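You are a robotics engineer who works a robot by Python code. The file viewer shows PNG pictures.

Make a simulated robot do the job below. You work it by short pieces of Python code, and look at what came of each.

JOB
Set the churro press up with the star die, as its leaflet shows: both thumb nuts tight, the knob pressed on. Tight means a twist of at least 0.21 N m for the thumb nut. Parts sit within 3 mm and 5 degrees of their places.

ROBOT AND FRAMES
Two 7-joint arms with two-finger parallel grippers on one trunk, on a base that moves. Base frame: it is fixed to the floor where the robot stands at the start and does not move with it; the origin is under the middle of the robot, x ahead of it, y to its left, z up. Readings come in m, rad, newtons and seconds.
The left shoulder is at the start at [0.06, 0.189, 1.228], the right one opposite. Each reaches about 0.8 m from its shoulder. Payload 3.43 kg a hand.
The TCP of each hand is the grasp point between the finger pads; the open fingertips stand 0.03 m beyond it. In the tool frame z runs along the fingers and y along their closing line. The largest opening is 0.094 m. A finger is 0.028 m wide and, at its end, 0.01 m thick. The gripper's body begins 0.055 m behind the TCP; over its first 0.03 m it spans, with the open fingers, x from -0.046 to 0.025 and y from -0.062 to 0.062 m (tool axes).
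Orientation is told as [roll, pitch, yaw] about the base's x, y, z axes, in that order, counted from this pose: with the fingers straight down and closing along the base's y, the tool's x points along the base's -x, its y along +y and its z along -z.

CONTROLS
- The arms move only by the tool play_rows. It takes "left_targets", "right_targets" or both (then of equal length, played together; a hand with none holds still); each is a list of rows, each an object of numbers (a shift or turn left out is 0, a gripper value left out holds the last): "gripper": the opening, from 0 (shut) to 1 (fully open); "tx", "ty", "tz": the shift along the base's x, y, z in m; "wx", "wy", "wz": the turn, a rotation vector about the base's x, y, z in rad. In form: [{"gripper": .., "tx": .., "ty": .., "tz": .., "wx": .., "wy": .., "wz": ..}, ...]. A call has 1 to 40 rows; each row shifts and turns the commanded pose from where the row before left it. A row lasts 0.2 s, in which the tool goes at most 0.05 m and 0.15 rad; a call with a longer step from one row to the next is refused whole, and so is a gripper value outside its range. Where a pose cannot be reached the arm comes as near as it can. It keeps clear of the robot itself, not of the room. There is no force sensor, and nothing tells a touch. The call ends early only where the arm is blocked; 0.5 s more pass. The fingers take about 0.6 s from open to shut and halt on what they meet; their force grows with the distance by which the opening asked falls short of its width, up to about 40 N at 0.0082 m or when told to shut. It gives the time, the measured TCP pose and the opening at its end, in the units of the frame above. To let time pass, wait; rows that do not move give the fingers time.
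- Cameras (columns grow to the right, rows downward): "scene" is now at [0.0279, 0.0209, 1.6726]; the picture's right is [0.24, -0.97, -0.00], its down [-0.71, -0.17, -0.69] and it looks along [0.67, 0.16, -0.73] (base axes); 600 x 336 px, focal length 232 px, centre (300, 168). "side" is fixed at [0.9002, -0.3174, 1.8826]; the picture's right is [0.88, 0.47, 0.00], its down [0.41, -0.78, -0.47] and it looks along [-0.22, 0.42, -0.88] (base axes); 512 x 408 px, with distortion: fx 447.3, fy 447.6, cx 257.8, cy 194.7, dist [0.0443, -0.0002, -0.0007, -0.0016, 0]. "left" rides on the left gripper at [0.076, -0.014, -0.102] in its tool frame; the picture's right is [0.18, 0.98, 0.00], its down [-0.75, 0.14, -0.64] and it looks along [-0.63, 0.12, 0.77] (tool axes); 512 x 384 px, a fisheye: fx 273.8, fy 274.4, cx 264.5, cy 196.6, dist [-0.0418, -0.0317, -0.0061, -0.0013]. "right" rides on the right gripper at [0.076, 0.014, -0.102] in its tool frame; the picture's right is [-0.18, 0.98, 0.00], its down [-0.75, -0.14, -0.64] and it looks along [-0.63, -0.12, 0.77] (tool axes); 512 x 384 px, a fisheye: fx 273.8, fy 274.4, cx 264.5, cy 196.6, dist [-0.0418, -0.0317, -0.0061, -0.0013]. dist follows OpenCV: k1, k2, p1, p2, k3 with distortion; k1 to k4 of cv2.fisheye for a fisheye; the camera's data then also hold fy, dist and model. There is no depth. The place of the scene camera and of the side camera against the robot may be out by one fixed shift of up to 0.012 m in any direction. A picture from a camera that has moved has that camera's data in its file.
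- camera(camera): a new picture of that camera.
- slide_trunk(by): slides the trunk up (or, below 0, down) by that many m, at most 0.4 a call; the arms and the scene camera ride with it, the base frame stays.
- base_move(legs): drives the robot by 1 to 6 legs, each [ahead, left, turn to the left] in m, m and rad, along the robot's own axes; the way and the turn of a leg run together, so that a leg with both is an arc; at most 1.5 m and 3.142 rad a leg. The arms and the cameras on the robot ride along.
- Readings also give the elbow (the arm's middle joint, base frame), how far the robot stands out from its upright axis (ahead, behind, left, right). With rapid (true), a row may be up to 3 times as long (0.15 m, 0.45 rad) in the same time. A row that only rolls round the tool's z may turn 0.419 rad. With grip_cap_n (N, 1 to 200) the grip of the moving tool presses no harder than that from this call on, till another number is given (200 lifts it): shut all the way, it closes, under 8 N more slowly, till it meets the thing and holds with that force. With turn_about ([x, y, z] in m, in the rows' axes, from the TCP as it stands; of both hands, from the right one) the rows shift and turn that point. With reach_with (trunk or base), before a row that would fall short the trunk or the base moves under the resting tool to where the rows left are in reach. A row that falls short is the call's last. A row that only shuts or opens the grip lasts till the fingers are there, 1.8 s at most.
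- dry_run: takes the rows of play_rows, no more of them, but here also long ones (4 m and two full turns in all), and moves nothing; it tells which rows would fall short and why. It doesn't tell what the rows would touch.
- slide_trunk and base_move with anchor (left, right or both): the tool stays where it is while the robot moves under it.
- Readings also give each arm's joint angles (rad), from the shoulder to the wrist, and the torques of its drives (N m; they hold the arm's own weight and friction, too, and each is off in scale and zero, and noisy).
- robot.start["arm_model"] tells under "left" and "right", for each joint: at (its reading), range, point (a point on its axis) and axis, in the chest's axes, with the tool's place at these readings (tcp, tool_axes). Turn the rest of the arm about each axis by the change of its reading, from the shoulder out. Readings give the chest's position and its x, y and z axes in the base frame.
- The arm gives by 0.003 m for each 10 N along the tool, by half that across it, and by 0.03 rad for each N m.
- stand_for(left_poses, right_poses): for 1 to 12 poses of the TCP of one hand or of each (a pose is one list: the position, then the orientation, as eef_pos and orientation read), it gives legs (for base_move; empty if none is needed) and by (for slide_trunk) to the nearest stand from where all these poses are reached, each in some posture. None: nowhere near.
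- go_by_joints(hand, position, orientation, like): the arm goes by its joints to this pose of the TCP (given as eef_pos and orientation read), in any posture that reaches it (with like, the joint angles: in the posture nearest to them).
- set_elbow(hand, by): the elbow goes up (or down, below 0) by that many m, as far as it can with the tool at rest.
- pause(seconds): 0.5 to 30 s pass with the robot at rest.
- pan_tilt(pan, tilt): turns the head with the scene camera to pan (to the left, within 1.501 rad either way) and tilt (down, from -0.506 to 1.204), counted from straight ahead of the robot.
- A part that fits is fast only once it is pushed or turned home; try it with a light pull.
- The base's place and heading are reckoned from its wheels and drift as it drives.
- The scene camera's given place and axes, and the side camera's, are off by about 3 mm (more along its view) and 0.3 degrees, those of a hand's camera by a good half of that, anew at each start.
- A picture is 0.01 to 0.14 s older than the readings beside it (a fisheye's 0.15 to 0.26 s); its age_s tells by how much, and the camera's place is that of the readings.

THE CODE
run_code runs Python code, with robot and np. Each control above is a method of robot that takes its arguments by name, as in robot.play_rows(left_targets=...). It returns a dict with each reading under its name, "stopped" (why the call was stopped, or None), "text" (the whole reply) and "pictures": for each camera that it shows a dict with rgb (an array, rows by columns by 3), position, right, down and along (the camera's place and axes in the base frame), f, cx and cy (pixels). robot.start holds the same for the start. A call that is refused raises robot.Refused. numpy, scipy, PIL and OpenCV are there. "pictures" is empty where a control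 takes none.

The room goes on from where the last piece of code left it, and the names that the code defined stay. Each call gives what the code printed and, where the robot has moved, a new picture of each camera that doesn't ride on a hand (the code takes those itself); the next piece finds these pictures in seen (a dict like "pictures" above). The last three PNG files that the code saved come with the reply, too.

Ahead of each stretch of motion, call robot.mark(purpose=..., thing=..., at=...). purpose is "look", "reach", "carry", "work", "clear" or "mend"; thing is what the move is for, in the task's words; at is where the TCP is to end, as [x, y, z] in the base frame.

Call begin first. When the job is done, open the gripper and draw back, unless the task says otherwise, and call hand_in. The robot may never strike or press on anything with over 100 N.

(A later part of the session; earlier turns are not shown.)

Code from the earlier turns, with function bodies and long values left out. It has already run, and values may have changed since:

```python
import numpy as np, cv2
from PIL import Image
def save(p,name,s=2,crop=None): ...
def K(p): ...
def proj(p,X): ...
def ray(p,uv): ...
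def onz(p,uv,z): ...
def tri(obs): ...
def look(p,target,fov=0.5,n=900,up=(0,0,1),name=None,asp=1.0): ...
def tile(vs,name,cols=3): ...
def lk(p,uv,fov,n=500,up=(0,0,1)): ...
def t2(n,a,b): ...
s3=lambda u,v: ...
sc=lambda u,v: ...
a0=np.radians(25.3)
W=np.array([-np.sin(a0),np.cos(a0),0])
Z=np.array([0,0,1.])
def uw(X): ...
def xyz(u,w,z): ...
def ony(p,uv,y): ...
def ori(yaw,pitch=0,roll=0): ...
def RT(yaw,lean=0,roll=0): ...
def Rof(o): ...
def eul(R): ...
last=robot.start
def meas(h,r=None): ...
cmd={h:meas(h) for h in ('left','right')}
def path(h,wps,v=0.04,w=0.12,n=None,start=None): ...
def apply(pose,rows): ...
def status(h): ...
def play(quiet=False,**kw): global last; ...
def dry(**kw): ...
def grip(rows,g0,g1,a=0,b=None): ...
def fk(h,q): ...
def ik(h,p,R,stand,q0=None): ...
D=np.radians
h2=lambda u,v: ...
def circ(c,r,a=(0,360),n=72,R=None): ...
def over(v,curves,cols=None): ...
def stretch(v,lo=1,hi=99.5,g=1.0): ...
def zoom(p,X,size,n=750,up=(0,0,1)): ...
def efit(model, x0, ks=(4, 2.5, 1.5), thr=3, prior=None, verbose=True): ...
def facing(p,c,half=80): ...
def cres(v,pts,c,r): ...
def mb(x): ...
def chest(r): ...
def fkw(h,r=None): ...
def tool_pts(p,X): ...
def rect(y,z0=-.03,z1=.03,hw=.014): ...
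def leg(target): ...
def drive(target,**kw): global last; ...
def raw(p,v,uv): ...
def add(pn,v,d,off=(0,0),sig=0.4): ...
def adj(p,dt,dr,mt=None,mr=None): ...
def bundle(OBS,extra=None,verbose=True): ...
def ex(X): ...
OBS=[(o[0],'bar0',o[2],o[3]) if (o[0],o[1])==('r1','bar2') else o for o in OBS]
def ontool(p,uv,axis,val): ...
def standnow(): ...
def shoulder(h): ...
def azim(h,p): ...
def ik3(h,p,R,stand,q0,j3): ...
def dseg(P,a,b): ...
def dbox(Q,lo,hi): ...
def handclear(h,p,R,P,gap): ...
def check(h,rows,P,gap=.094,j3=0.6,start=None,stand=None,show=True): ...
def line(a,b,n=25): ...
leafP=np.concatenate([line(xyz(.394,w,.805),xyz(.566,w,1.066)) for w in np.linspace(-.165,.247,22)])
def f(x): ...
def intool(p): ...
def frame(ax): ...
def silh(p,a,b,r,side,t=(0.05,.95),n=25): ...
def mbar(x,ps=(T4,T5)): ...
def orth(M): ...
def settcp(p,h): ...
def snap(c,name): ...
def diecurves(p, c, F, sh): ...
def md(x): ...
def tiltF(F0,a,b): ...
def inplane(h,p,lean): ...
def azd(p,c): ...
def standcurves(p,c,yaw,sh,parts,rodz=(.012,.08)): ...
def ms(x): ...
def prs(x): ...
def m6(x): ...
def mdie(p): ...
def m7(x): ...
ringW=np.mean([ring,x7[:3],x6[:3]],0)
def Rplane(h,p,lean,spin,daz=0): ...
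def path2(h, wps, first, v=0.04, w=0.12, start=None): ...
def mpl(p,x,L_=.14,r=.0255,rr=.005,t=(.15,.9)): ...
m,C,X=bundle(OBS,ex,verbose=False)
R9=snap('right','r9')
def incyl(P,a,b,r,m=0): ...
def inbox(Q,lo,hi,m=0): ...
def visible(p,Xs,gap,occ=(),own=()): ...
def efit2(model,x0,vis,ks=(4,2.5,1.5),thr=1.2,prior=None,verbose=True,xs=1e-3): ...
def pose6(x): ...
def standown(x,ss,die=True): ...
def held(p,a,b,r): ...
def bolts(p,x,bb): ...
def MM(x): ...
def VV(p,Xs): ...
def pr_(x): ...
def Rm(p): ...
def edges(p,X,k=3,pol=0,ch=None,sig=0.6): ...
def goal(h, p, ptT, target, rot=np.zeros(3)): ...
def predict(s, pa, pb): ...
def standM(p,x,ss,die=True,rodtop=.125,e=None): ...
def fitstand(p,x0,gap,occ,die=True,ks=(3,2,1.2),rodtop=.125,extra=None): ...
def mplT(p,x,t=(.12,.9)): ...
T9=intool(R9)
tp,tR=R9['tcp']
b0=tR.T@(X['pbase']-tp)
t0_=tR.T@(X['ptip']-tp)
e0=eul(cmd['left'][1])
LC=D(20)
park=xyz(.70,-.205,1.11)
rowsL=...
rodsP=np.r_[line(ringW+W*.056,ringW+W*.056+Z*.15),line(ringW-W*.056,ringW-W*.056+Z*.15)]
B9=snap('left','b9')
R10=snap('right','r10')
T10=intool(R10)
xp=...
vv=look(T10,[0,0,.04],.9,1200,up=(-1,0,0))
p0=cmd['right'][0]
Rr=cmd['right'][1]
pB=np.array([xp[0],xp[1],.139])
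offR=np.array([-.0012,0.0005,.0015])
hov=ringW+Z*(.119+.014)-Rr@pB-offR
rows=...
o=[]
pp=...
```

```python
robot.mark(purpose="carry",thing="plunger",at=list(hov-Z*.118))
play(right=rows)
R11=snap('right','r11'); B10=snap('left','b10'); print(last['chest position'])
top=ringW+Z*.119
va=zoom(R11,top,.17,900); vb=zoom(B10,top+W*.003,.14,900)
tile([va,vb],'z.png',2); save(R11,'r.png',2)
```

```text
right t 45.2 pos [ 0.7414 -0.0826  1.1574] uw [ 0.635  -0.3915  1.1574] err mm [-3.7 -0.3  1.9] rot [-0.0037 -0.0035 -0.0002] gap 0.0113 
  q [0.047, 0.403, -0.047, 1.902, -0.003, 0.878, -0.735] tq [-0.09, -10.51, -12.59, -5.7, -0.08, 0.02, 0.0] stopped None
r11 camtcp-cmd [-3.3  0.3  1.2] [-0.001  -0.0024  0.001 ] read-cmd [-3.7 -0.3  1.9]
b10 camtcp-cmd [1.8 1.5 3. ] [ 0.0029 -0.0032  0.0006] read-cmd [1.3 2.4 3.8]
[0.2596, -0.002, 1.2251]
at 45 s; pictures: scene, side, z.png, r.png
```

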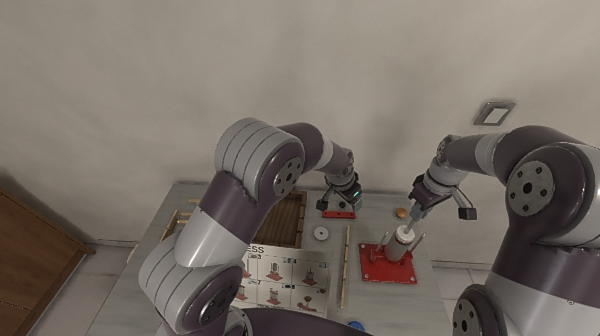

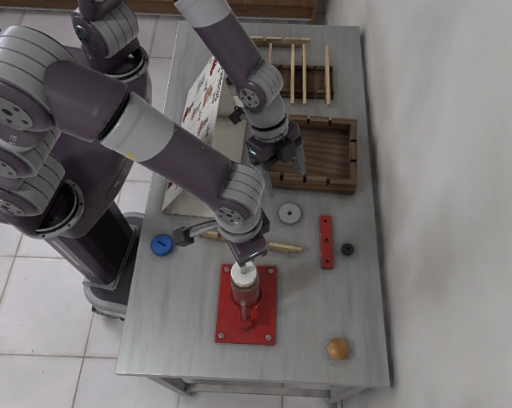

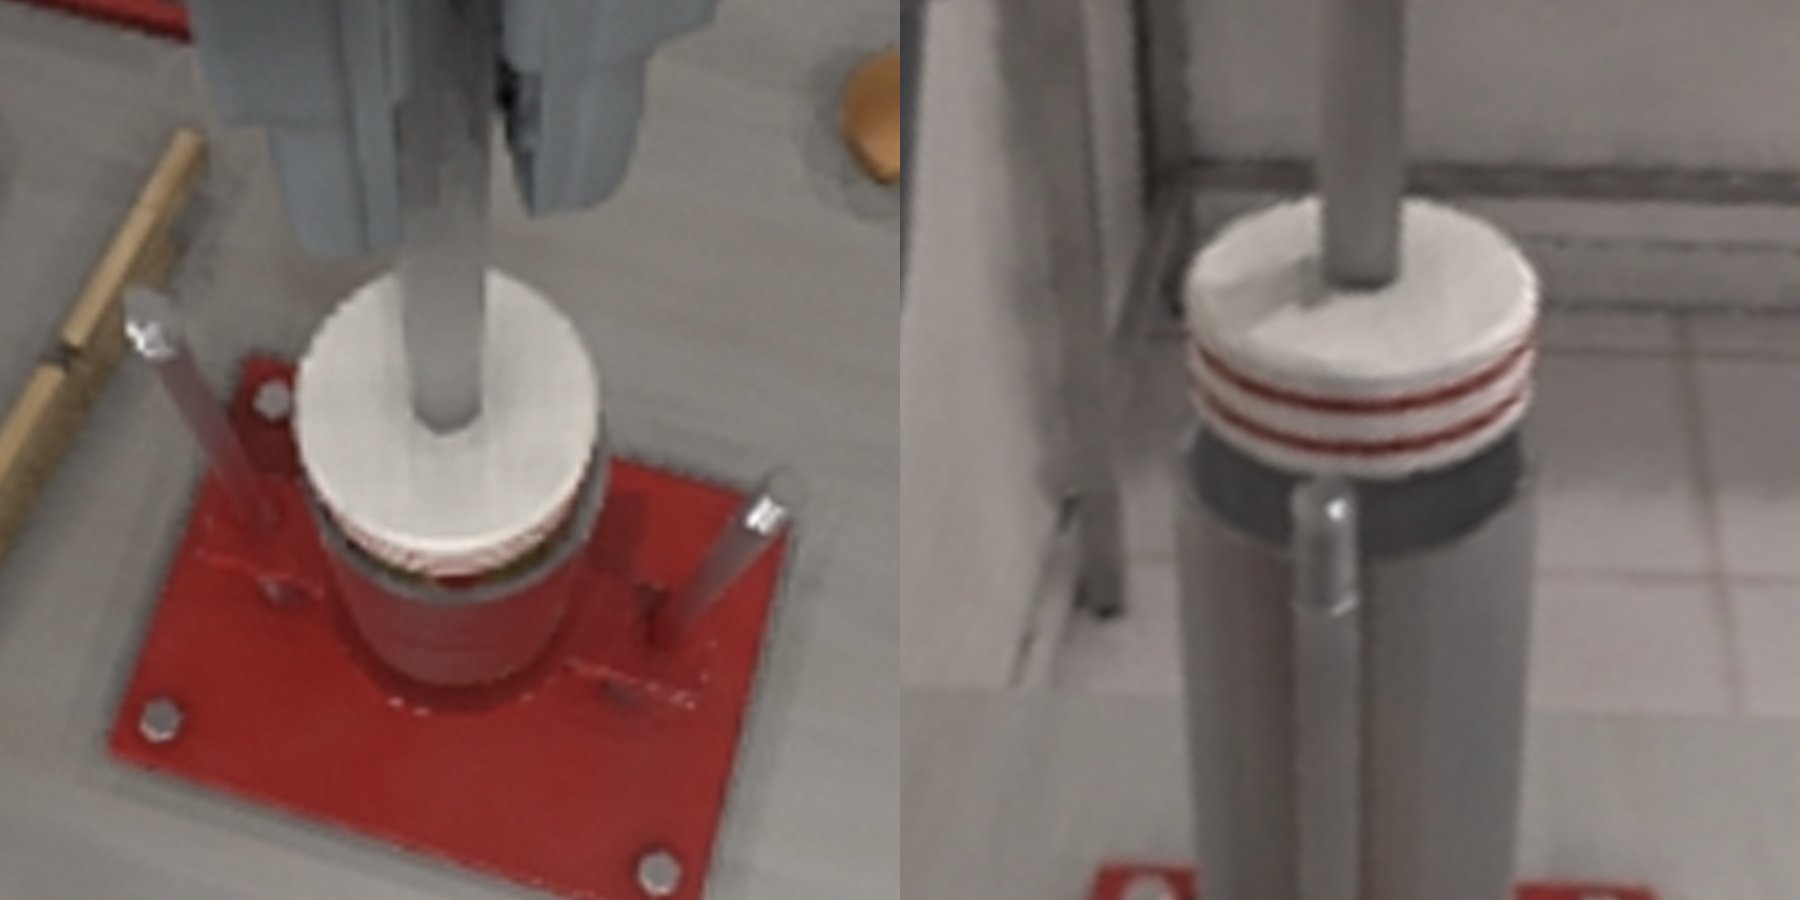

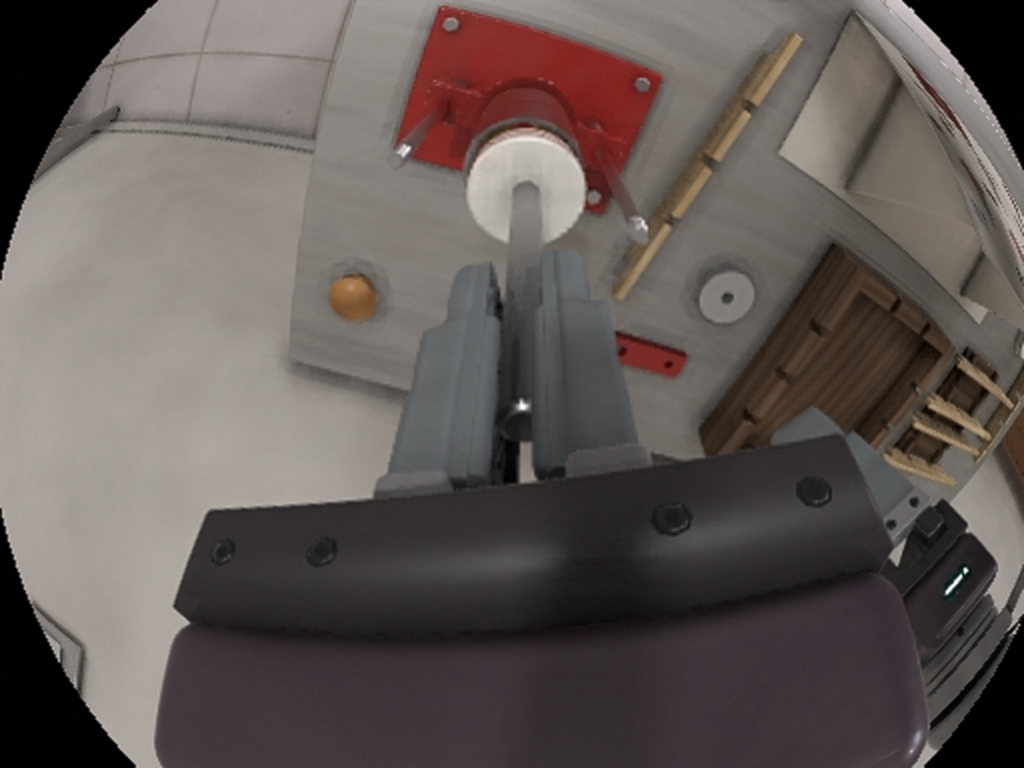

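```python
def instand(p,s):
    c,F=pose6(s); q=dict(p); q.pop('_R',None); q['position']=F.T@(p['position']-c); q['right'],q['down'],q['along']=Rm(p)@F
    q['tcp']=(F.T@(p['tcp'][0]-c),F.T@p['tcp'][1]); return q
def occB(s,h=.119):
    c,F=pose6(s); return [(c+F[:,2]*.009,c+F[:,2]*h,.029)]
sR=np.r_[ringW+[-.001,0,0],0,0,.0075]
sR,curR=fitstand(R11,sR,.012,occB(sR)+[held(R11,xp[:3],pB,.026),held(R11,xp[:3],xp[3:6],.006)],die=False,rodtop=.13,ks=(4,2,1.2))
sL=np.r_[ringW+W*.003,0,0,.0075]
sL,curL=fitstand(B10,sL,.076,occB(sL),die=False,rodtop=.13,ks=(4,2,1.2))
qR,qL=instand(R11,sR),instand(B10,sL)
def mj(x):
    b=x[:3]; t=x[3:6]; out=[]
    aR,aL=azd(qR,b),azd(qL,b)
    out+=[(qR,circ(b,x[6],(aR+60,aR+150),25),0),(qR,circ(b,x[6],(aR-150,aR-60),25),0),(qR,circ(t,.029,(aR-70,aR+70),25),0)]
    out+=[(qL,circ(b,x[6],(aL+95,aL+155),20),0),(qL,circ(b,x[6],(aL-155,aL-95),20),0)]
    for sd in (1,-1):
        out+=[(qL,silh(qL,b+Z*.025,b+Z*.075,.006,sd,(0,1),15),0),(qL,silh(qL,t-Z*.005,t-Z*.06,.029,sd,(0,1),15),0),(qL,circ(t,.026,(aL+sd*20,aL+sd*80),15),0)]
    return out
b=qR['tcp'][0]+qR['tcp'][1]@xp[:3]; print(b)
xj=efit(mj,[*b,0,0,.119,.0253],ks=(2.5,1.5,1.2),thr=1.2)
print('piston-barrel mm',(xj[:3]-xj[3:6])*1e3, 'tool axis',qR['tcp'][1][:,2])
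wa=zoom(qR,[0,0,.119],.17,900); wb=zoom(qL,[0,0,.119],.14,900)
tile([over(wa,[c[1] for c in mj(xj) if c[0] is qR]),over(wb,[c[1] for c in mj(xj) if c[0] is qL]),over(zoom(R11,ringW,.25,900),curR,[0]*99),over(zoom(B10,ringW,.3,900),curL,[0]*99)],'z.png',2)
```

```text
rms 0.37 med 0.22 n 271
stand [ 0.6368 -0.3959  0.8878] [-0.002  -0.0016  0.0102]
rms 0.37 med 0.19 n 324
stand [ 0.6359 -0.3902  0.8857] [0.0043 0.0037 0.0074]
[-0.0021  0.0022  0.1481]
fit [-0.0018  0.0019  0.1504 -0.0006  0.0003  0.1175  0.0248] rms px 0.42 n 196 sd mm [0.12 0.1  0.18 0.1  0.18 0.22 0.11]
piston-barrel mm [-1.1337  1.5446 32.9046] tool axis [ 0.0011  0.0006 -1.    ]
at 45 s; pictures: z.png
```

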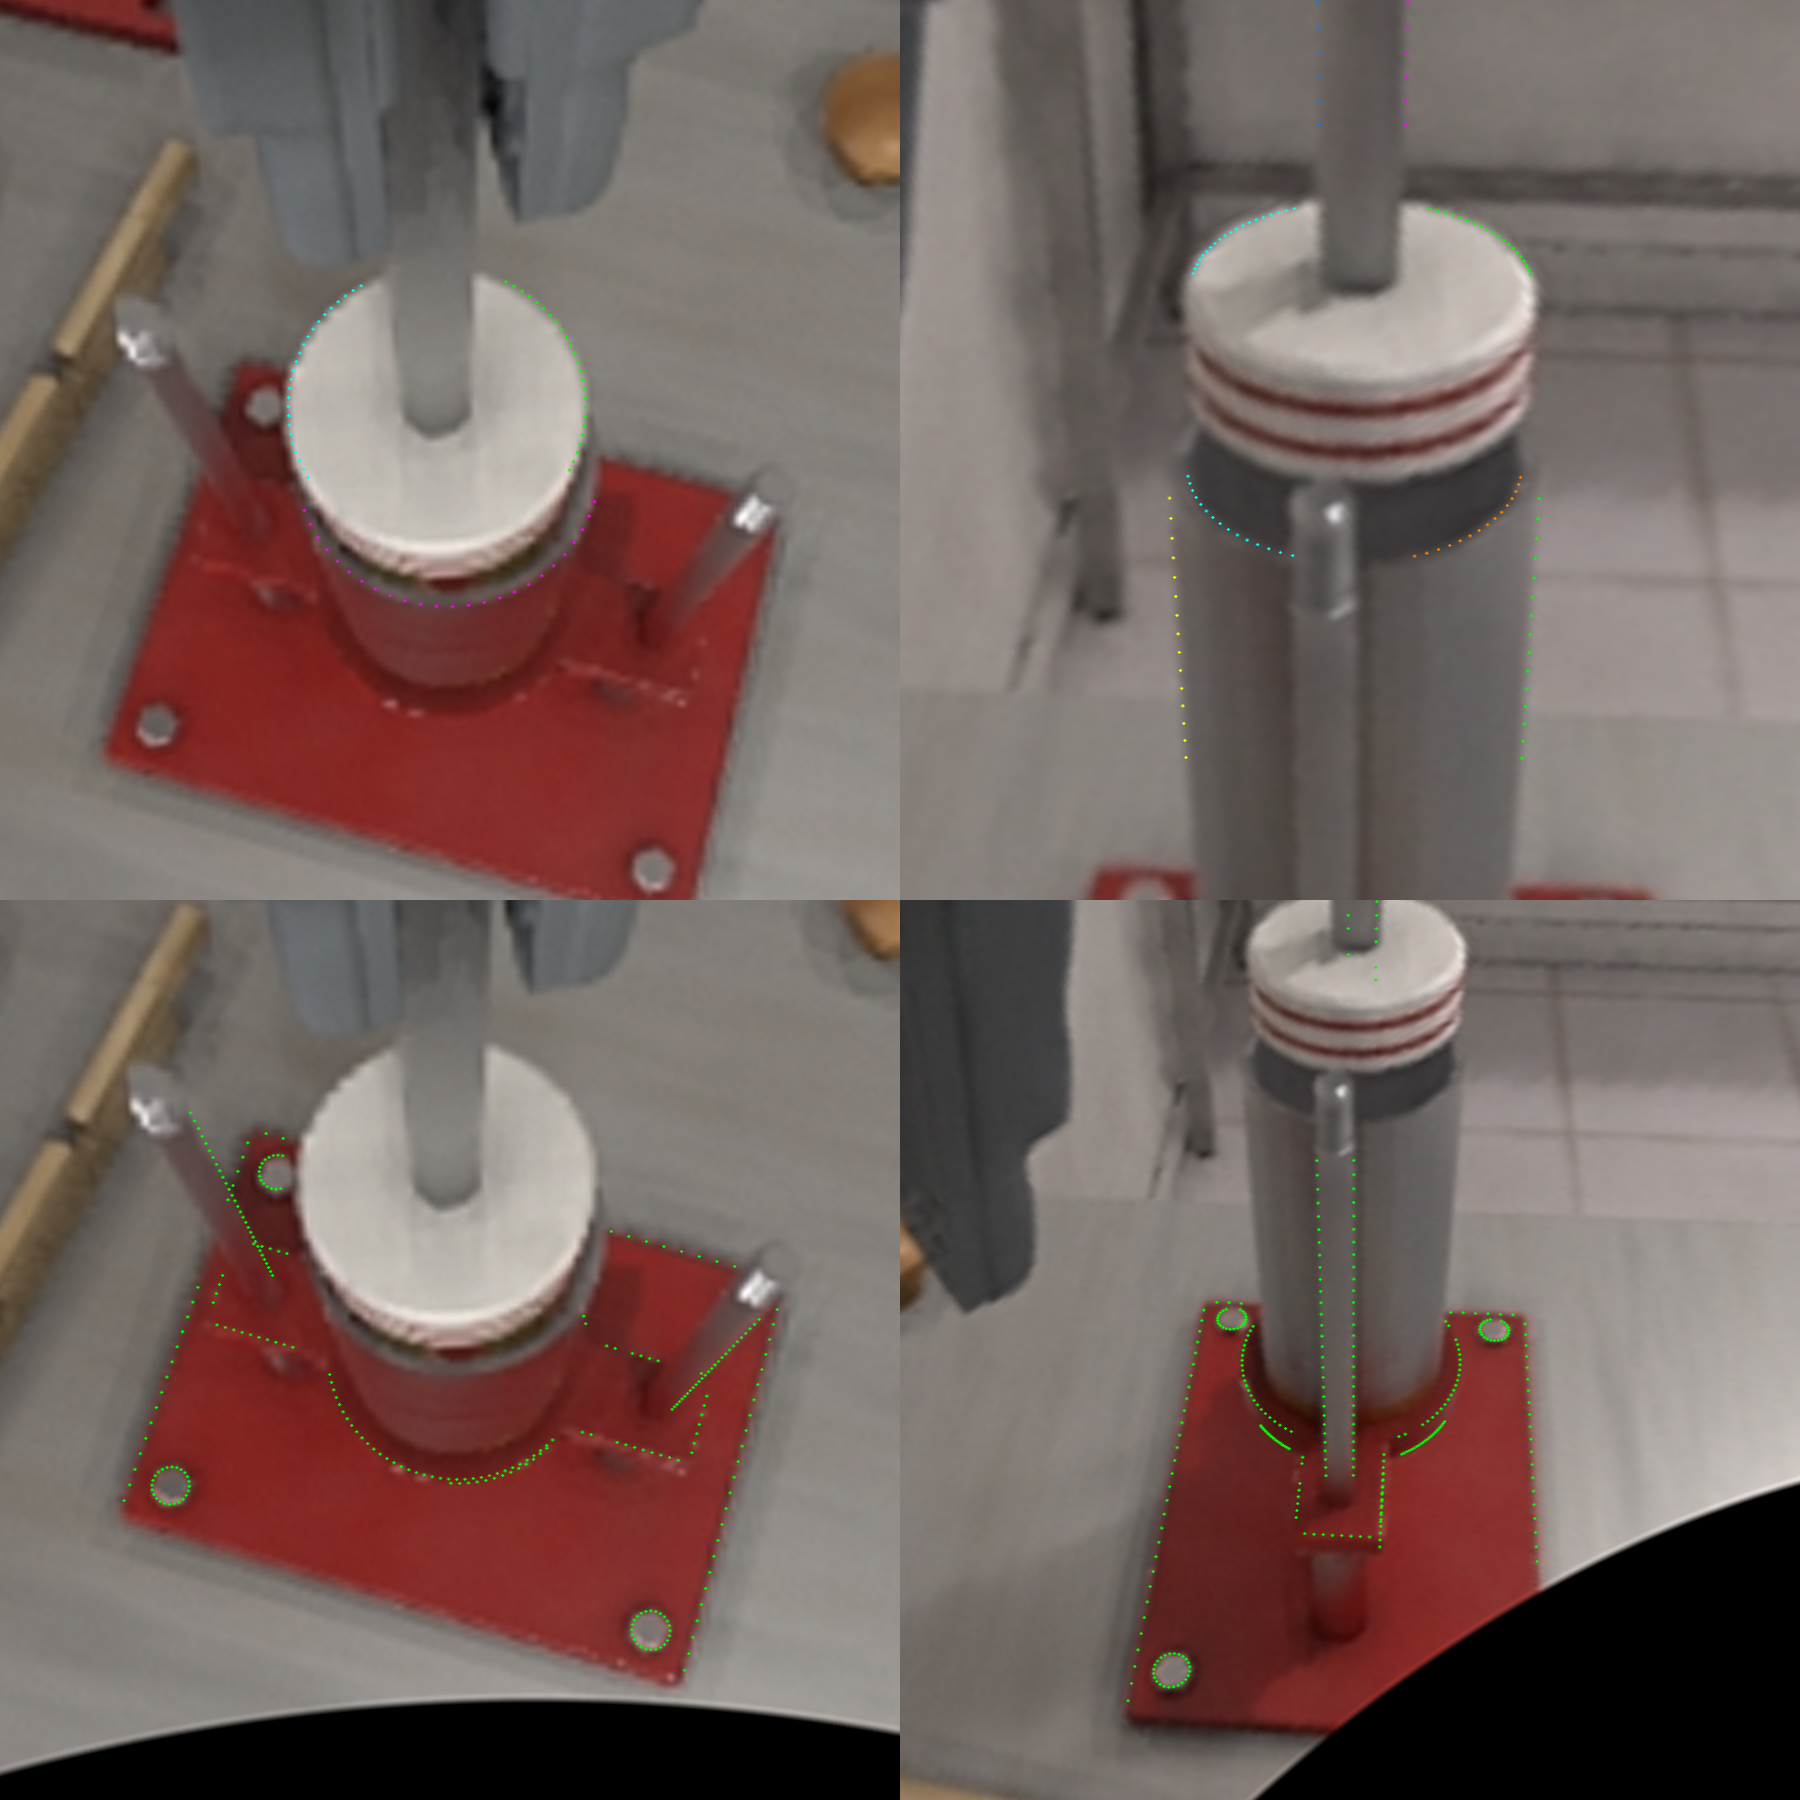

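```python
p0=cmd['right'][0]; dl=xyz(.0012,-.0017,0)
rows=path('right',[(p0+dl-Z*.007,Rr),(p0+dl-Z*.021,Rr)],v=.006)
play(right=rows)
R12=snap('right','r12'); B11=snap('left','b11')
qL=instand(B11,sL); qR=instand(R12,predict(sR,R11,R12))
b=xj[:3]+[.0012,-.0017,-.021]
tile([over(zoom(qR,[0,0,.119],.17,900),[circ(b,.0248)]),over(zoom(qL,[0,0,.119],.14,900),[circ(b,.0248)])],'z.png',2)
```

```text
right t 46.5 pos [ 0.7447 -0.0819  1.1355] uw [ 0.6383 -0.3923  1.1355] err mm [-2.2  1.4  1. ] rot [-0.0027  0.0031 -0.0022] gap 0.0113 
  q [0.051, 0.442, -0.021, 1.901, -0.003, 0.822, -0.738] tq [-0.38, -10.41, -13.01, -6.36, -0.22, -0.4, 0.06] stopped None
r12 camtcp-cmd [-1.5  1.7 -0.2] [-0.0014  0.0012  0.0027] read-cmd [-2.2  1.4  1. ]
b11 camtcp-cmd [2.1 1.5 2.7] [ 0.0028 -0.0028  0.0005] read-cmd [1.7 2.4 3.7]
at 47 s; pictures: scene, side, z.png
```

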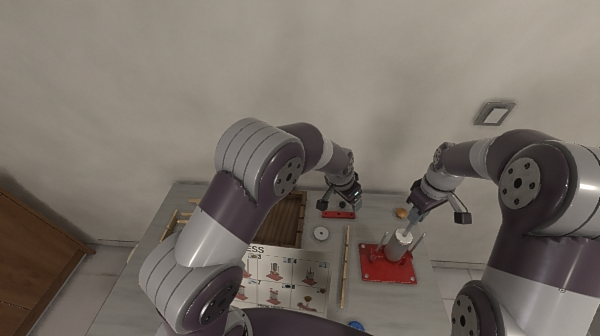

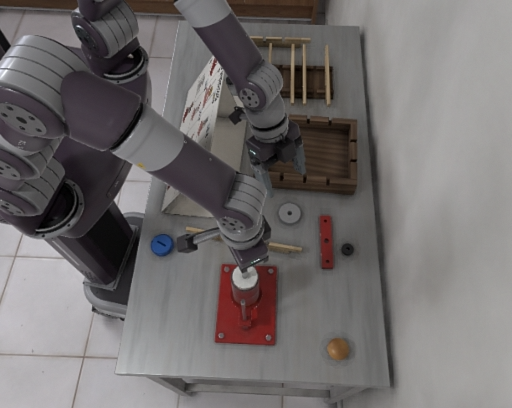

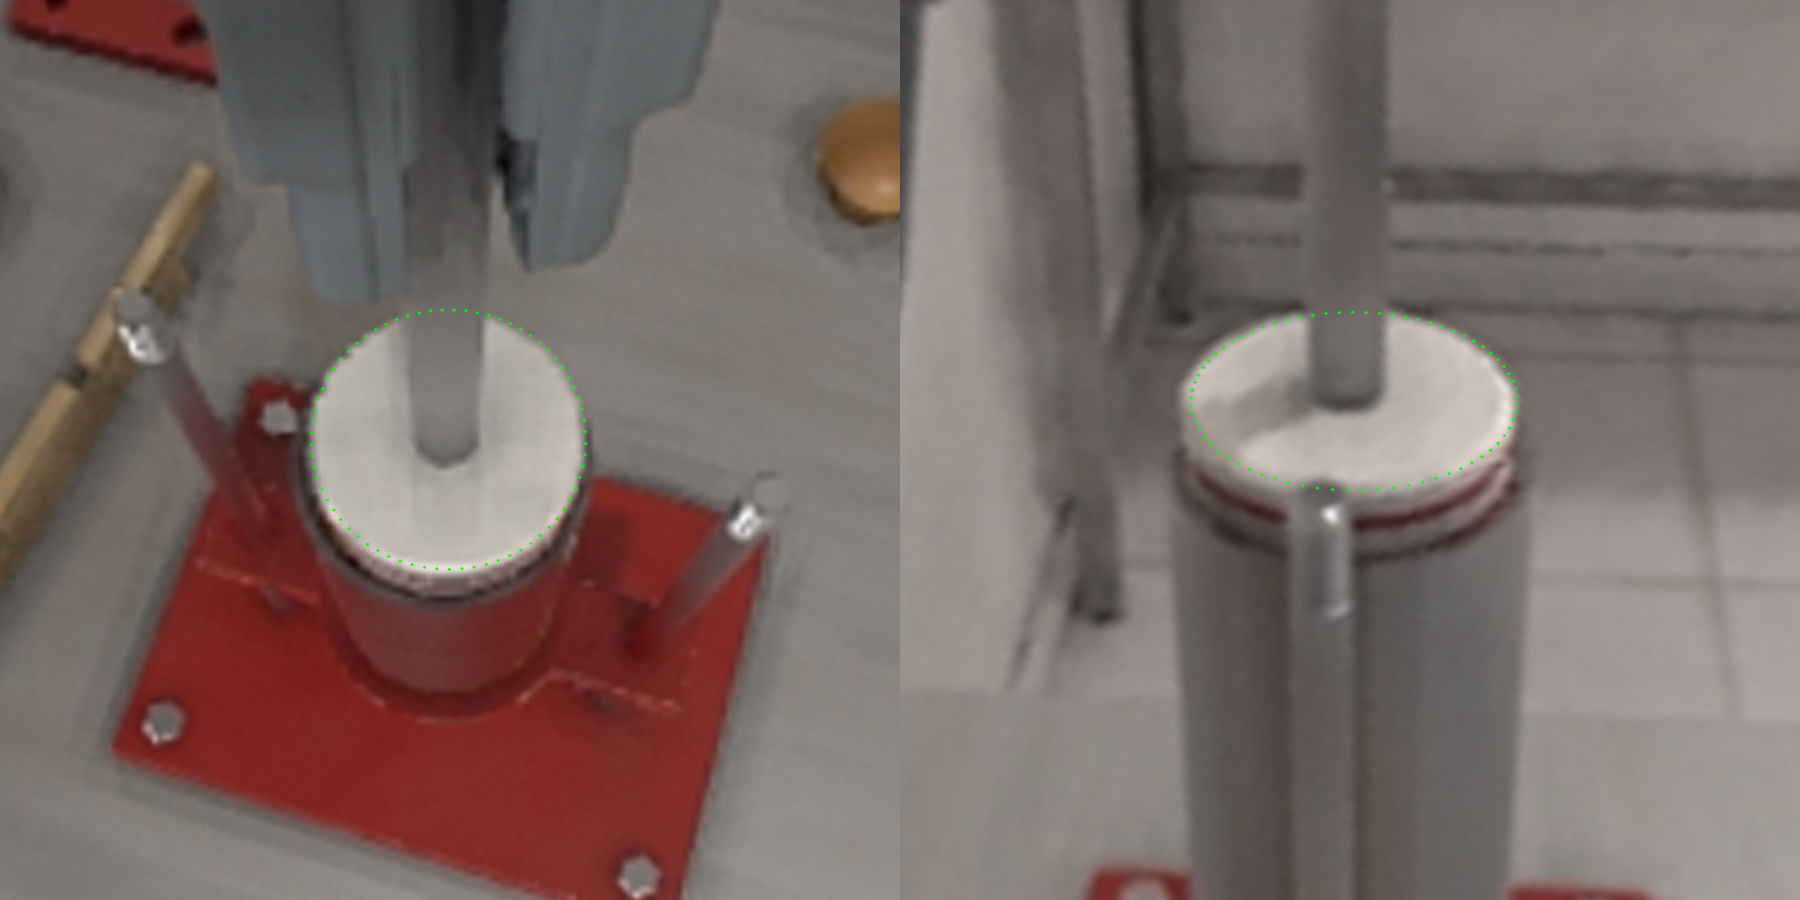

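```python
p0=cmd['right'][0]
rows=path('right',[(p0-Z*.085,Rr),(p0-Z*.0968,Rr)],v=.012)
print([round(r['tz'],4) for r in rows]); play(right=rows)
R13=snap('right','r13'); B12=snap('left','b12')
sR13=predict(sR,R11,R13)
sR13,curR=fitstand(R13,sR13,.012,occB(sR13),die=False,rodtop=.13,ks=(4,2,1.2))
qR=instand(R13,sR13); print('piston bottom in stand',qR['tcp'][0]+qR['tcp'][1]@np.array([xp[0],xp[1],xp[2]+.018-.002]))
qL=instand(B12,sL)
tile([over(zoom(R13,ringW+Z*.1,.2,900),curR,[0]*99),over(zoom(qL,[0,0,.119],.14,900),[circ([0,0,.118],.026)])],'z.png',2)
```

```text
[-0.0032, -0.0084, -0.0105, -0.0105, -0.0105, -0.0105, -0.0105, -0.0105, -0.0105, -0.0084, -0.0032]
right t 49.0 pos [ 0.7431 -0.083   1.0405] uw [ 0.6364 -0.3926  1.0405] err mm [-3.8  0.3  2.8] rot [-0.0003 -0.0022 -0.0002] gap 0.0113 
  q [0.054, 0.583, 0.101, 1.913, -0.003, 0.541, -0.742] tq [-0.29, -11.68, -13.19, -4.41, -0.16, 0.17, 0.01] stopped None
r13 camtcp-cmd [-0.7 -0.2  2.4] [ 0.0003 -0.0013 -0.0006] read-cmd [-3.8  0.3  2.8]
b12 camtcp-cmd [2.1 1.5 2.8] [ 0.0027 -0.003   0.0006] read-cmd [1.6 2.5 3.7]
rms 0.45 med 0.19 n 251
stand [ 0.6379 -0.3955  0.8835] [-0.0051 -0.0007  0.0094]
piston bottom in stand [-0.     -0.001   0.0198]
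at 49 s; pictures: scene, side, z.png
```

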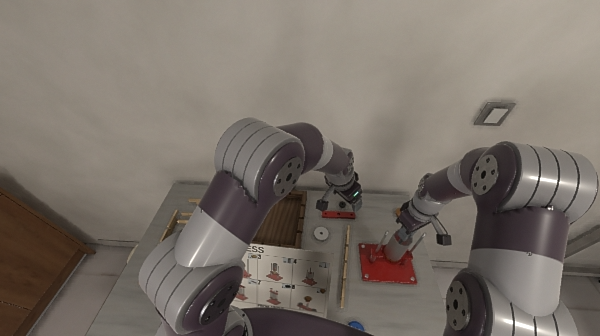

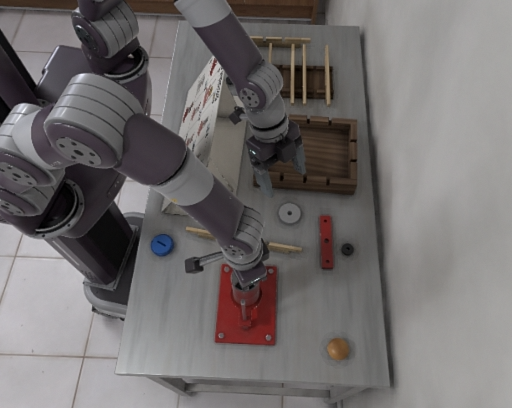

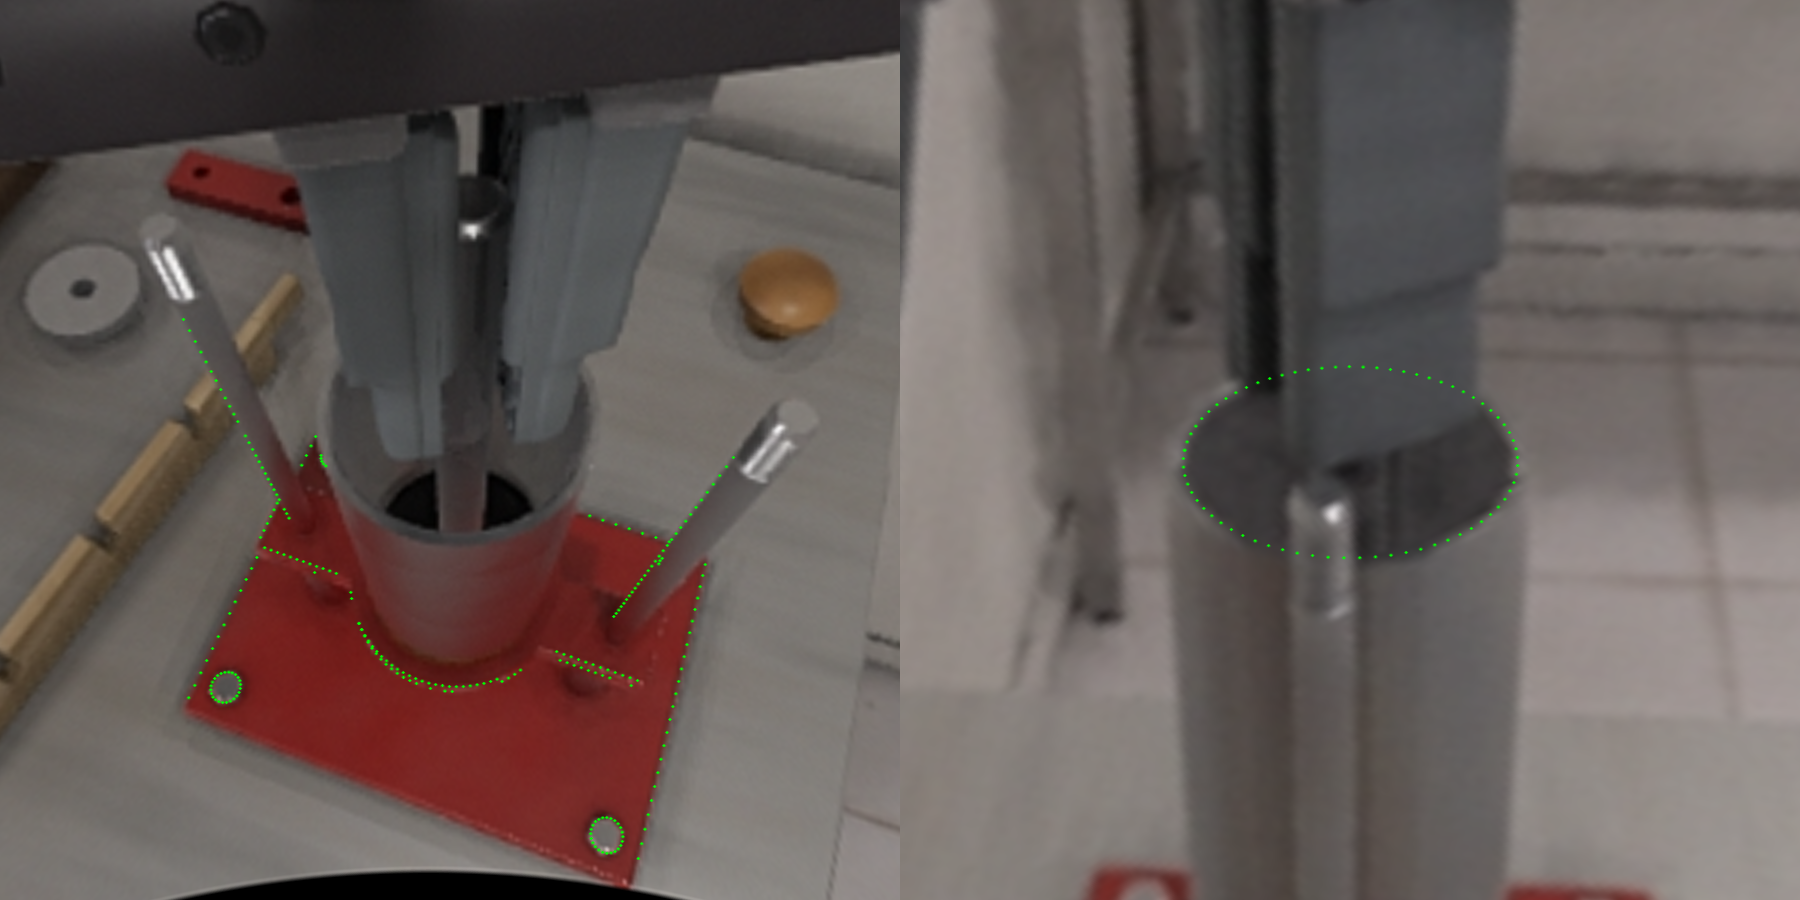

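```python
p0=cmd['right'][0]; sp0=eul(Rr)[2]-azim('right',p0); print(np.degrees(sp0))
parkR=xyz(.50,-.455,1.14)
rowsR=path2('right',[(p0+Z*.045,0,sp0,0),(p0+xyz(-.02,-.008,.085),D(3),sp0*.9,D(5)),(parkR,D(22),D(10),D(42))],(0,sp0,0))
grip(rowsR,.028,.06,3)
plP=line(ringW+Z*.12,ringW+Z*.175)
check('right',rowsR,np.r_[rodsP,plP],gap=.028,j3=.3)
# cap
add('r11',None,dict(cap=h2(727,298),boltNR=h2(451,24),boltNL=h2(642,84),bar1=h2(669,364)),sig=.5)
add('b6',None,dict(cap=h2(945,62),boltFL=h2(757,90),boltNR=h2(443,120),bar1=h2(968,160),bar0=h2(925,184),bar2=h2(875,213),nutR=h2(926,238)),sig=.5)
add('b9',None,dict(boltFL=h2(429,59),boltNR=h2(217,104),boltFR=h2(305,169),bar1=h2(700,97),bar0=h2(638,125),bar2=h2(578,156),nutR=h2(651,183)),sig=.5)
m,C,X=bundle(OBS,ex,verbose=False); print(m,{k:uw(X[k]) for k in ('ring','cap','bar0','bar1','bar2','nutR')})
cap=X['cap']+W*.003; azc=azim('left',cap); Rc=RT(azc,LC); fwc=np.array([np.cos(azc),np.sin(azc),0]); print(np.degrees(azc-a0))
gc=np.r_[cap[:2],.808]-fwc*.003-Rc@[.014,0,.03]
pl=cmd['left'][0]
rowsL=path2('left',[(xyz(.725,-.165,1.02),LC,0,0),(gc+Z*.06-fwc*.004,LC,0,0)],(LC,0,D(-12)))
boxP=np.concatenate([line(xyz(.64,-.072,.855),xyz(.92,-.072,.855)),line(xyz(.48,-.22,.835),xyz(.77,-.265,.835)),line(xyz(.6,-.09,.80),xyz(.5,-.09,.97))])
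check('left',rowsL+path('left',[(gc,Rc)],start=apply(cmd['left'],rowsL)),np.r_[leafP,boxP],gap=.076,j3=.46)
n=max(len(rowsL),len(rowsR)); pad=lambda r,n:r+[dict() for _ in range(n-len(r))]
dry(left=pad(rowsL,n),right=pad(rowsR,n))
```

```text
42.7477331477793
[ 0.64  -0.395  1.049] [ 0.06  0.48  0.29  1.78 -0.    0.6  -0.75] 0.0 {'finger': 11, 'body': 43, 'cam': 100, 'wrist': 68, 'fore': 147}
[ 0.64  -0.395  1.077] [ 0.06  0.4   0.3   1.76 -0.    0.68 -0.75] 0.0 {'finger': 11, 'body': 72, 'cam': 123, 'wrist': 97, 'fore': 176}
[ 0.629 -0.399  1.114] [ 0.07  0.29  0.3   1.8   0.    0.73 -0.75] 0.0 {'finger': 26, 'body': 108, 'cam': 159, 'wrist': 134, 'fore': 213}
[ 0.607 -0.408  1.128] [ 0.12  0.18  0.3   1.91  0.02  0.66 -0.79] 0.0 {'finger': 43, 'body': 124, 'cam': 183, 'wrist': 151, 'fore': 230}
[ 0.58  -0.42   1.134] [ 0.2   0.08  0.3   2.05  0.1   0.56 -0.91] 0.0 {'finger': 65, 'body': 137, 'cam': 201, 'wrist': 168, 'fore': 245}
[ 0.545 -0.435  1.138] [ 0.34 -0.03  0.3   2.2   0.31  0.47 -1.19] 0.0 {'finger': 95, 'body': 157, 'cam': 225, 'wrist': 192, 'fore': 268}
[ 0.513 -0.449  1.14 ] [ 0.52 -0.1   0.31  2.31  0.6   0.46 -1.59] 0.0 {'finger': 123, 'body': 182, 'cam': 252, 'wrist': 219, 'fore': 293}
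[ 0.5   -0.455  1.14 ] [ 0.61 -0.11  0.3   2.34  0.72  0.48 -1.75] 0.0 {'finger': 134, 'body': 194, 'cam': 264, 'wrist': 231, 'fore': 305}
min mm {'finger': 11, 'body': 43, 'cam': 100, 'wrist': 68, 'fore': 147}
{'left': array([-0.0023, -0.001 ,  0.0021,  0.0013, -0.001 ,  0.0003]), 'right': array([-0.0003,  0.0007,  0.0006, -0.0021, -0.0024,  0.0016])} {'ring': array([ 0.6368, -0.3934,  0.8846]), 'cap': array([ 0.735 , -0.1506,  0.8157]), 'bar0': array([ 0.8301, -0.224 ,  0.8135]), 'bar1': array([ 0.8291, -0.1679,  0.8136]), 'bar2': array([ 0.8311, -0.2795,  0.8136]), 'nutR': array([ 0.8842, -0.2428,  0.8143])}
-27.16051622959536
[ 0.704 -0.2    1.101] [-0.41  0.31  0.46  1.62  0.18  0.42 -0.36] 0.0 {'finger': 113, 'body': 113, 'cam': 91, 'wrist': 139, 'fore': 198}
[ 0.712 -0.187  1.077] [-0.39  0.36  0.46  1.64  0.12  0.34 -0.22] 0.0 {'finger': 111, 'body': 103, 'cam': 69, 'wrist': 123, 'fore': 176}
[ 0.721 -0.173  1.045] [-0.37  0.43  0.46  1.65  0.04  0.25 -0.06] 0.0 {'finger': 108, 'body': 97, 'cam': 45, 'wrist': 104, 'fore': 150}
[ 0.726 -0.163  1.012] [-0.35  0.52  0.46  1.65  0.    0.16 -0.  ] 0.0 {'finger': 107, 'body': 91, 'cam': 28, 'wrist': 89, 'fore': 124}
[ 0.729 -0.155  0.978] [-0.33  0.61  0.46  1.64  0.    0.08 -0.  ] 0.0 {'finger': 97, 'body': 85, 'cam': 28, 'wrist': 78, 'fore': 99}
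[ 0.732 -0.149  0.942] [-0.31  0.71  0.46  1.61  0.04  0.01 -0.04] 0.0 {'finger': 62, 'body': 92, 'cam': 46, 'wrist': 69, 'fore': 78}
[ 0.732 -0.146  0.912] [-0.31  0.8   0.46  1.58 -0.01 -0.04  0.01] 0.0 {'finger': 38, 'body': 100, 'cam': 62, 'wrist': 60, 'fore': 64}
[ 0.731 -0.146  0.901] [-0.31  0.83  0.46  1.57 -0.01 -0.06  0.01] 0.0 {'finger': 31, 'body': 89, 'cam': 68, 'wrist': 56, 'fore': 60}
[ 0.732 -0.146  0.893] [-0.31  0.86  0.46  1.55 -0.   -0.07  0.01] 0.0 {'finger': 29, 'body': 81, 'cam': 73, 'wrist': 55, 'fore': 57}
[ 0.733 -0.147  0.871] [-0.31  0.93  0.46  1.5  -0.   -0.09  0.  ] 0.0 {'finger': 21, 'body': 59, 'cam': 67, 'wrist': 55, 'fore': 51}
[ 0.734 -0.147  0.849] [-0.31  0.99  0.46  1.45 -0.   -0.11  0.  ] 0.0 {'finger': 18, 'body': 38, 'cam': 50, 'wrist': 59, 'fore': 46}
[ 0.735 -0.148  0.841] [-0.31  1.02  0.46  1.43 -0.   -0.12  0.  ] 0.0 {'finger': 17, 'body': 30, 'cam': 43, 'wrist': 61, 'fore': 44}
min mm {'finger': 17, 'body': 30, 'cam': 28, 'wrist': 55, 'fore': 44}
every row is in reach
at 49 s; pictures: scene, side
```

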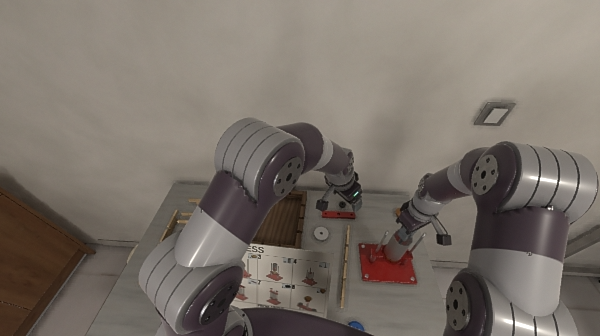

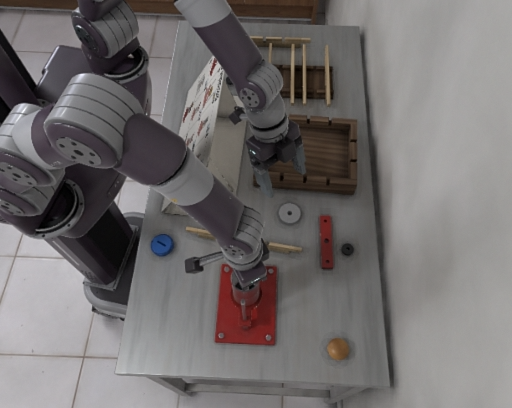

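```python
rowsL=path2('left',[(xyz(.74,-.168,1.03),LC,0,0),(gc+Z*.06-fwc*.002,LC,0,0)],(LC,0,D(-12)))
n=max(len(rowsL),len(rowsR))
robot.mark(purpose="clear",thing="plunger",at=list(parkR))
play(right=[dict(gripper=.028/.094)],quiet=True)
robot.mark(purpose="reach",thing="barrel cap",at=list(gc))
play(left=pad(rowsL,n),right=pad(rowsR,n))
B13=snap('left','b13'); R14=snap('right','r14'); save(R14,'r.png',2)
vc1=zoom(B13,cap-Z*.004,.09,1000)
Image.fromarray(stretch(vc1)['rgb']).save('z.png'); save(B13,'l.png',2)
```

```text
left t 51.9 pos [0.7228 0.181  0.9022] uw [ 0.7308 -0.1453  0.9022] err mm [-2.7  0.3  1.2] rot [-0.002  -0.0039  0.0048] gap 0.0763 
  q [-0.305, 0.773, 0.553, 1.513, -0.024, -0.052, 0.026] tq [-0.07, -13.02, -8.31, -3.07, 0.02, -0.38, -0.04] stopped None
right t 51.9 pos [ 0.6443 -0.1952  1.1408] uw [ 0.4991 -0.4518  1.1408] err mm [-2.2  2.5  0.8] rot [ 0.0012  0.004  -0.0008] gap 0.0597 
  q [0.606, -0.072, 0.216, 2.395, 0.716, 0.483, -1.751] tq [-0.5, -4.38, -9.44, -4.97, 0.12, -0.06, 0.05] stopped None
b13 camtcp-cmd [-1.9 -0.5  1.4] [-0.0029 -0.0068  0.0034] read-cmd [-2.7  0.3  1.2]
r14 camtcp-cmd [-1.1  1.9  1.1] [0.0024 0.0032 0.0007] read-cmd [-2.2  2.5  0.8]
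at 52 s; pictures: scene, side, r.png, z.png, l.png
```

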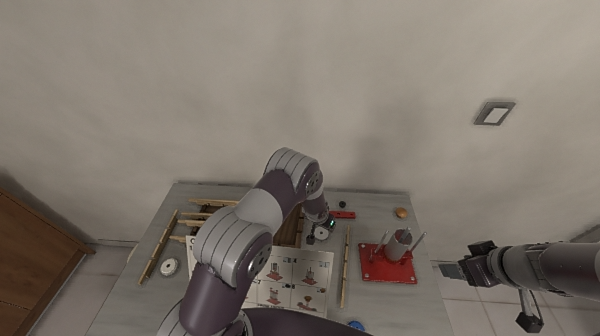

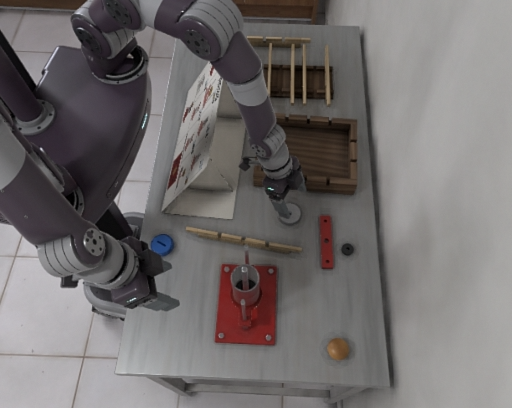

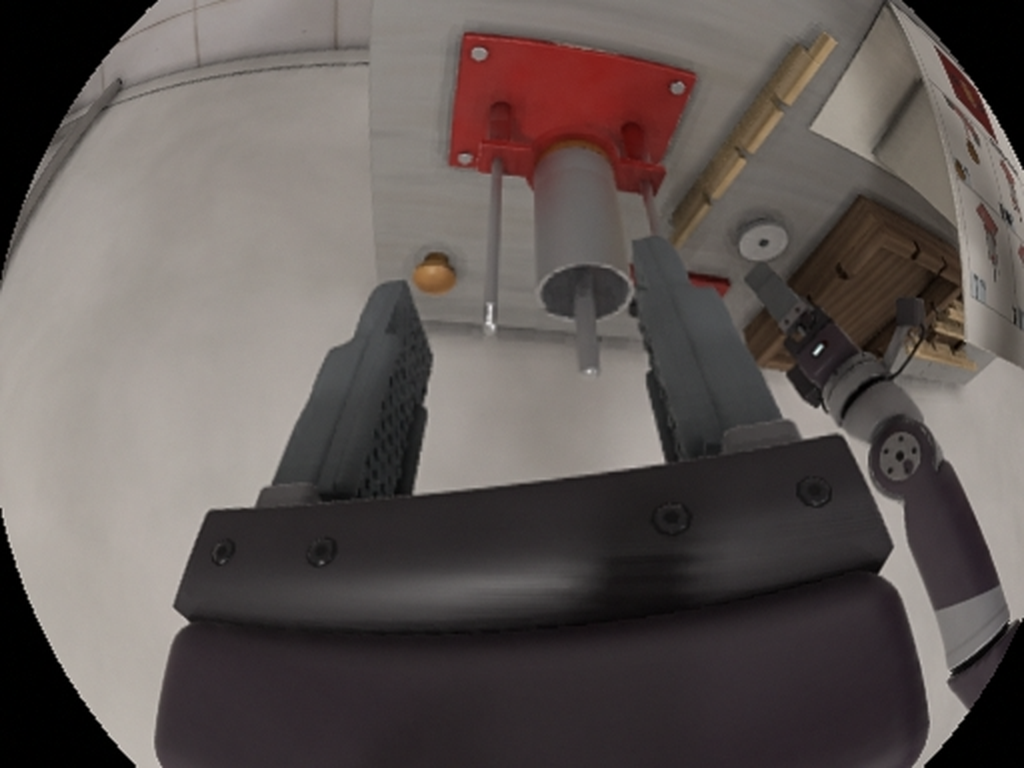

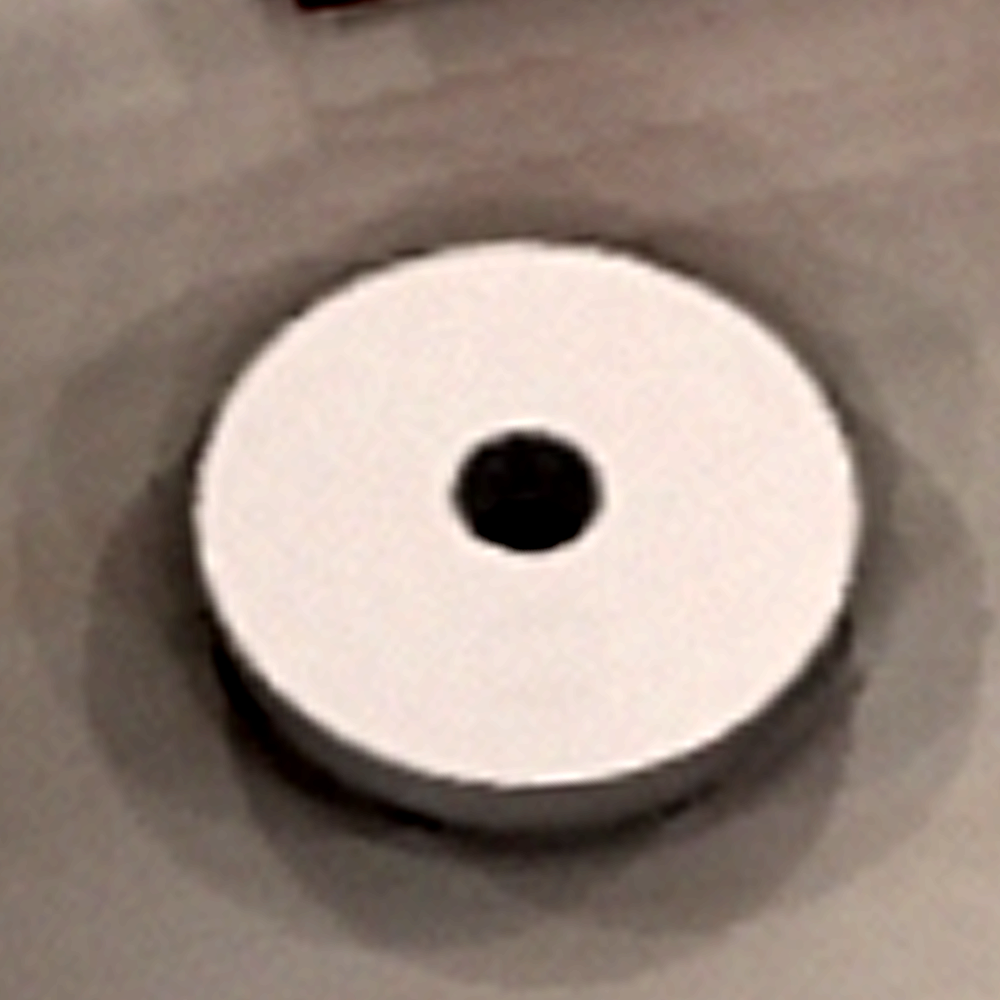

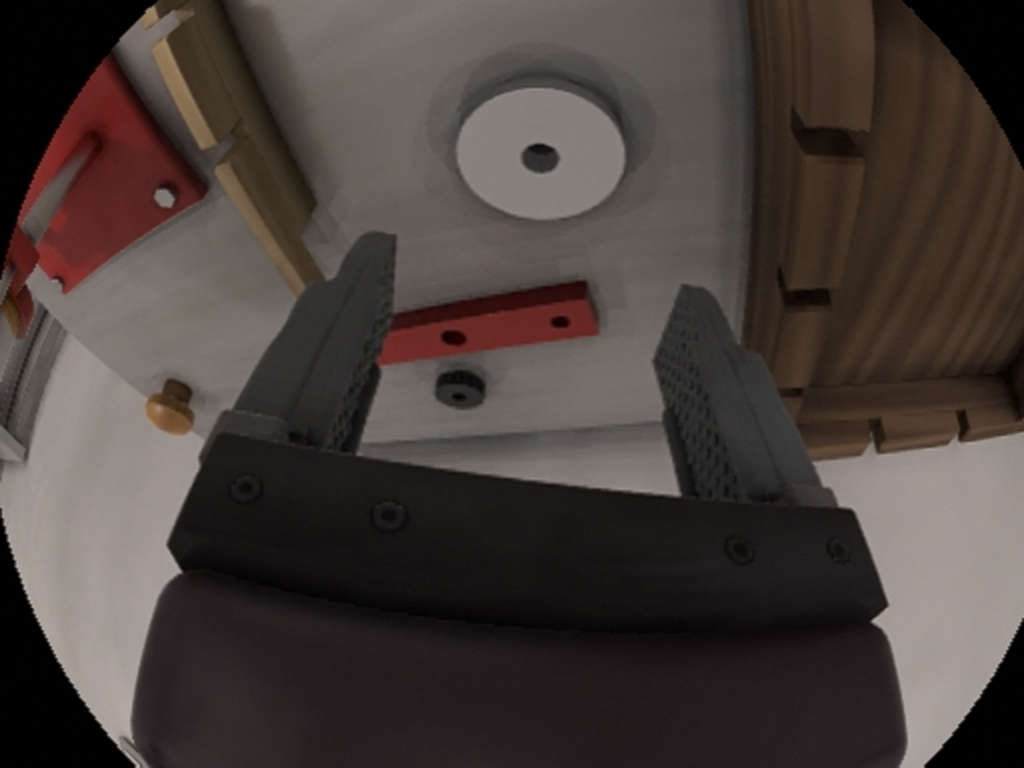

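```python
add('b13',None,dict(cap=raw(B13,vc1,(528,490)),boltFL=h2(165,197),bar0=h2(453,338),bar1=h2(560,322),nutR=h2(460,397)),sig=.4)
add('r14',None,dict(cap=h2(763,243),boltNR=h2(479,54),boltNL=h2(678,88),boltFR=h2(465,159)),sig=.4)
m,C,X=bundle(OBS,ex,verbose=False); print(m,{k:uw(X[k]) for k in ('ring','cap','bar0','bar1','bar2','nutR')})
dist=np.linalg.norm(X['cap']-C['b13']['position']); capB=B13['position']+ray(vc1,(528,490))*dist; print(uw(capB))
def capM(p,c,F,sh,bottom=True):
    e=F.T@(p['position']-c); a=np.degrees(np.arctan2(e[1],e[0]))
    o=[(p,circ(c,sh[0],(0,355),72,F),0),(p,circ(c,sh[1],(0,345),24,F),0)]
    if bottom: o.append((p,circ(c-F[:,2]*sh[2],sh[0],(a-25,a+25),20,F),0))
    return o
x=efit(lambda x:capM(B13,x[:3],np.eye(3),x[3:6]),[*capB,.03,.0066,.0075],ks=(2.5,1.5,1.2),thr=1.2,prior=lambda x:(x[2]-capB[2])*1e4); xc=x
Image.fromarray(over(stretch(vc1),[c[1] for c in capM(B13,x[:3],np.eye(3),x[3:6])])['rgb']).save('z.png')
```

```text
{'left': array([-0.0025, -0.0004,  0.0022,  0.0021, -0.0009,  0.0003]), 'right': array([-0.0003,  0.0003,  0.001 , -0.0019, -0.0024,  0.0017])} {'ring': array([ 0.6369, -0.3939,  0.8841]), 'cap': array([ 0.7352, -0.151 ,  0.8149]), 'bar0': array([ 0.8303, -0.2245,  0.8129]), 'bar1': array([ 0.8292, -0.1685,  0.813 ]), 'bar2': array([ 0.8315, -0.2799,  0.813 ]), 'nutR': array([ 0.8841, -0.2435,  0.8145])}
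[ 0.7324 -0.1493  0.8159]
fit [0.7258 0.1782 0.8159 0.0289 0.0064 0.0075] rms px 0.13 n 117 sd mm [0.02 0.02 0.01 0.01 0.02 0.07]
at 52 s; pictures: z.png
```

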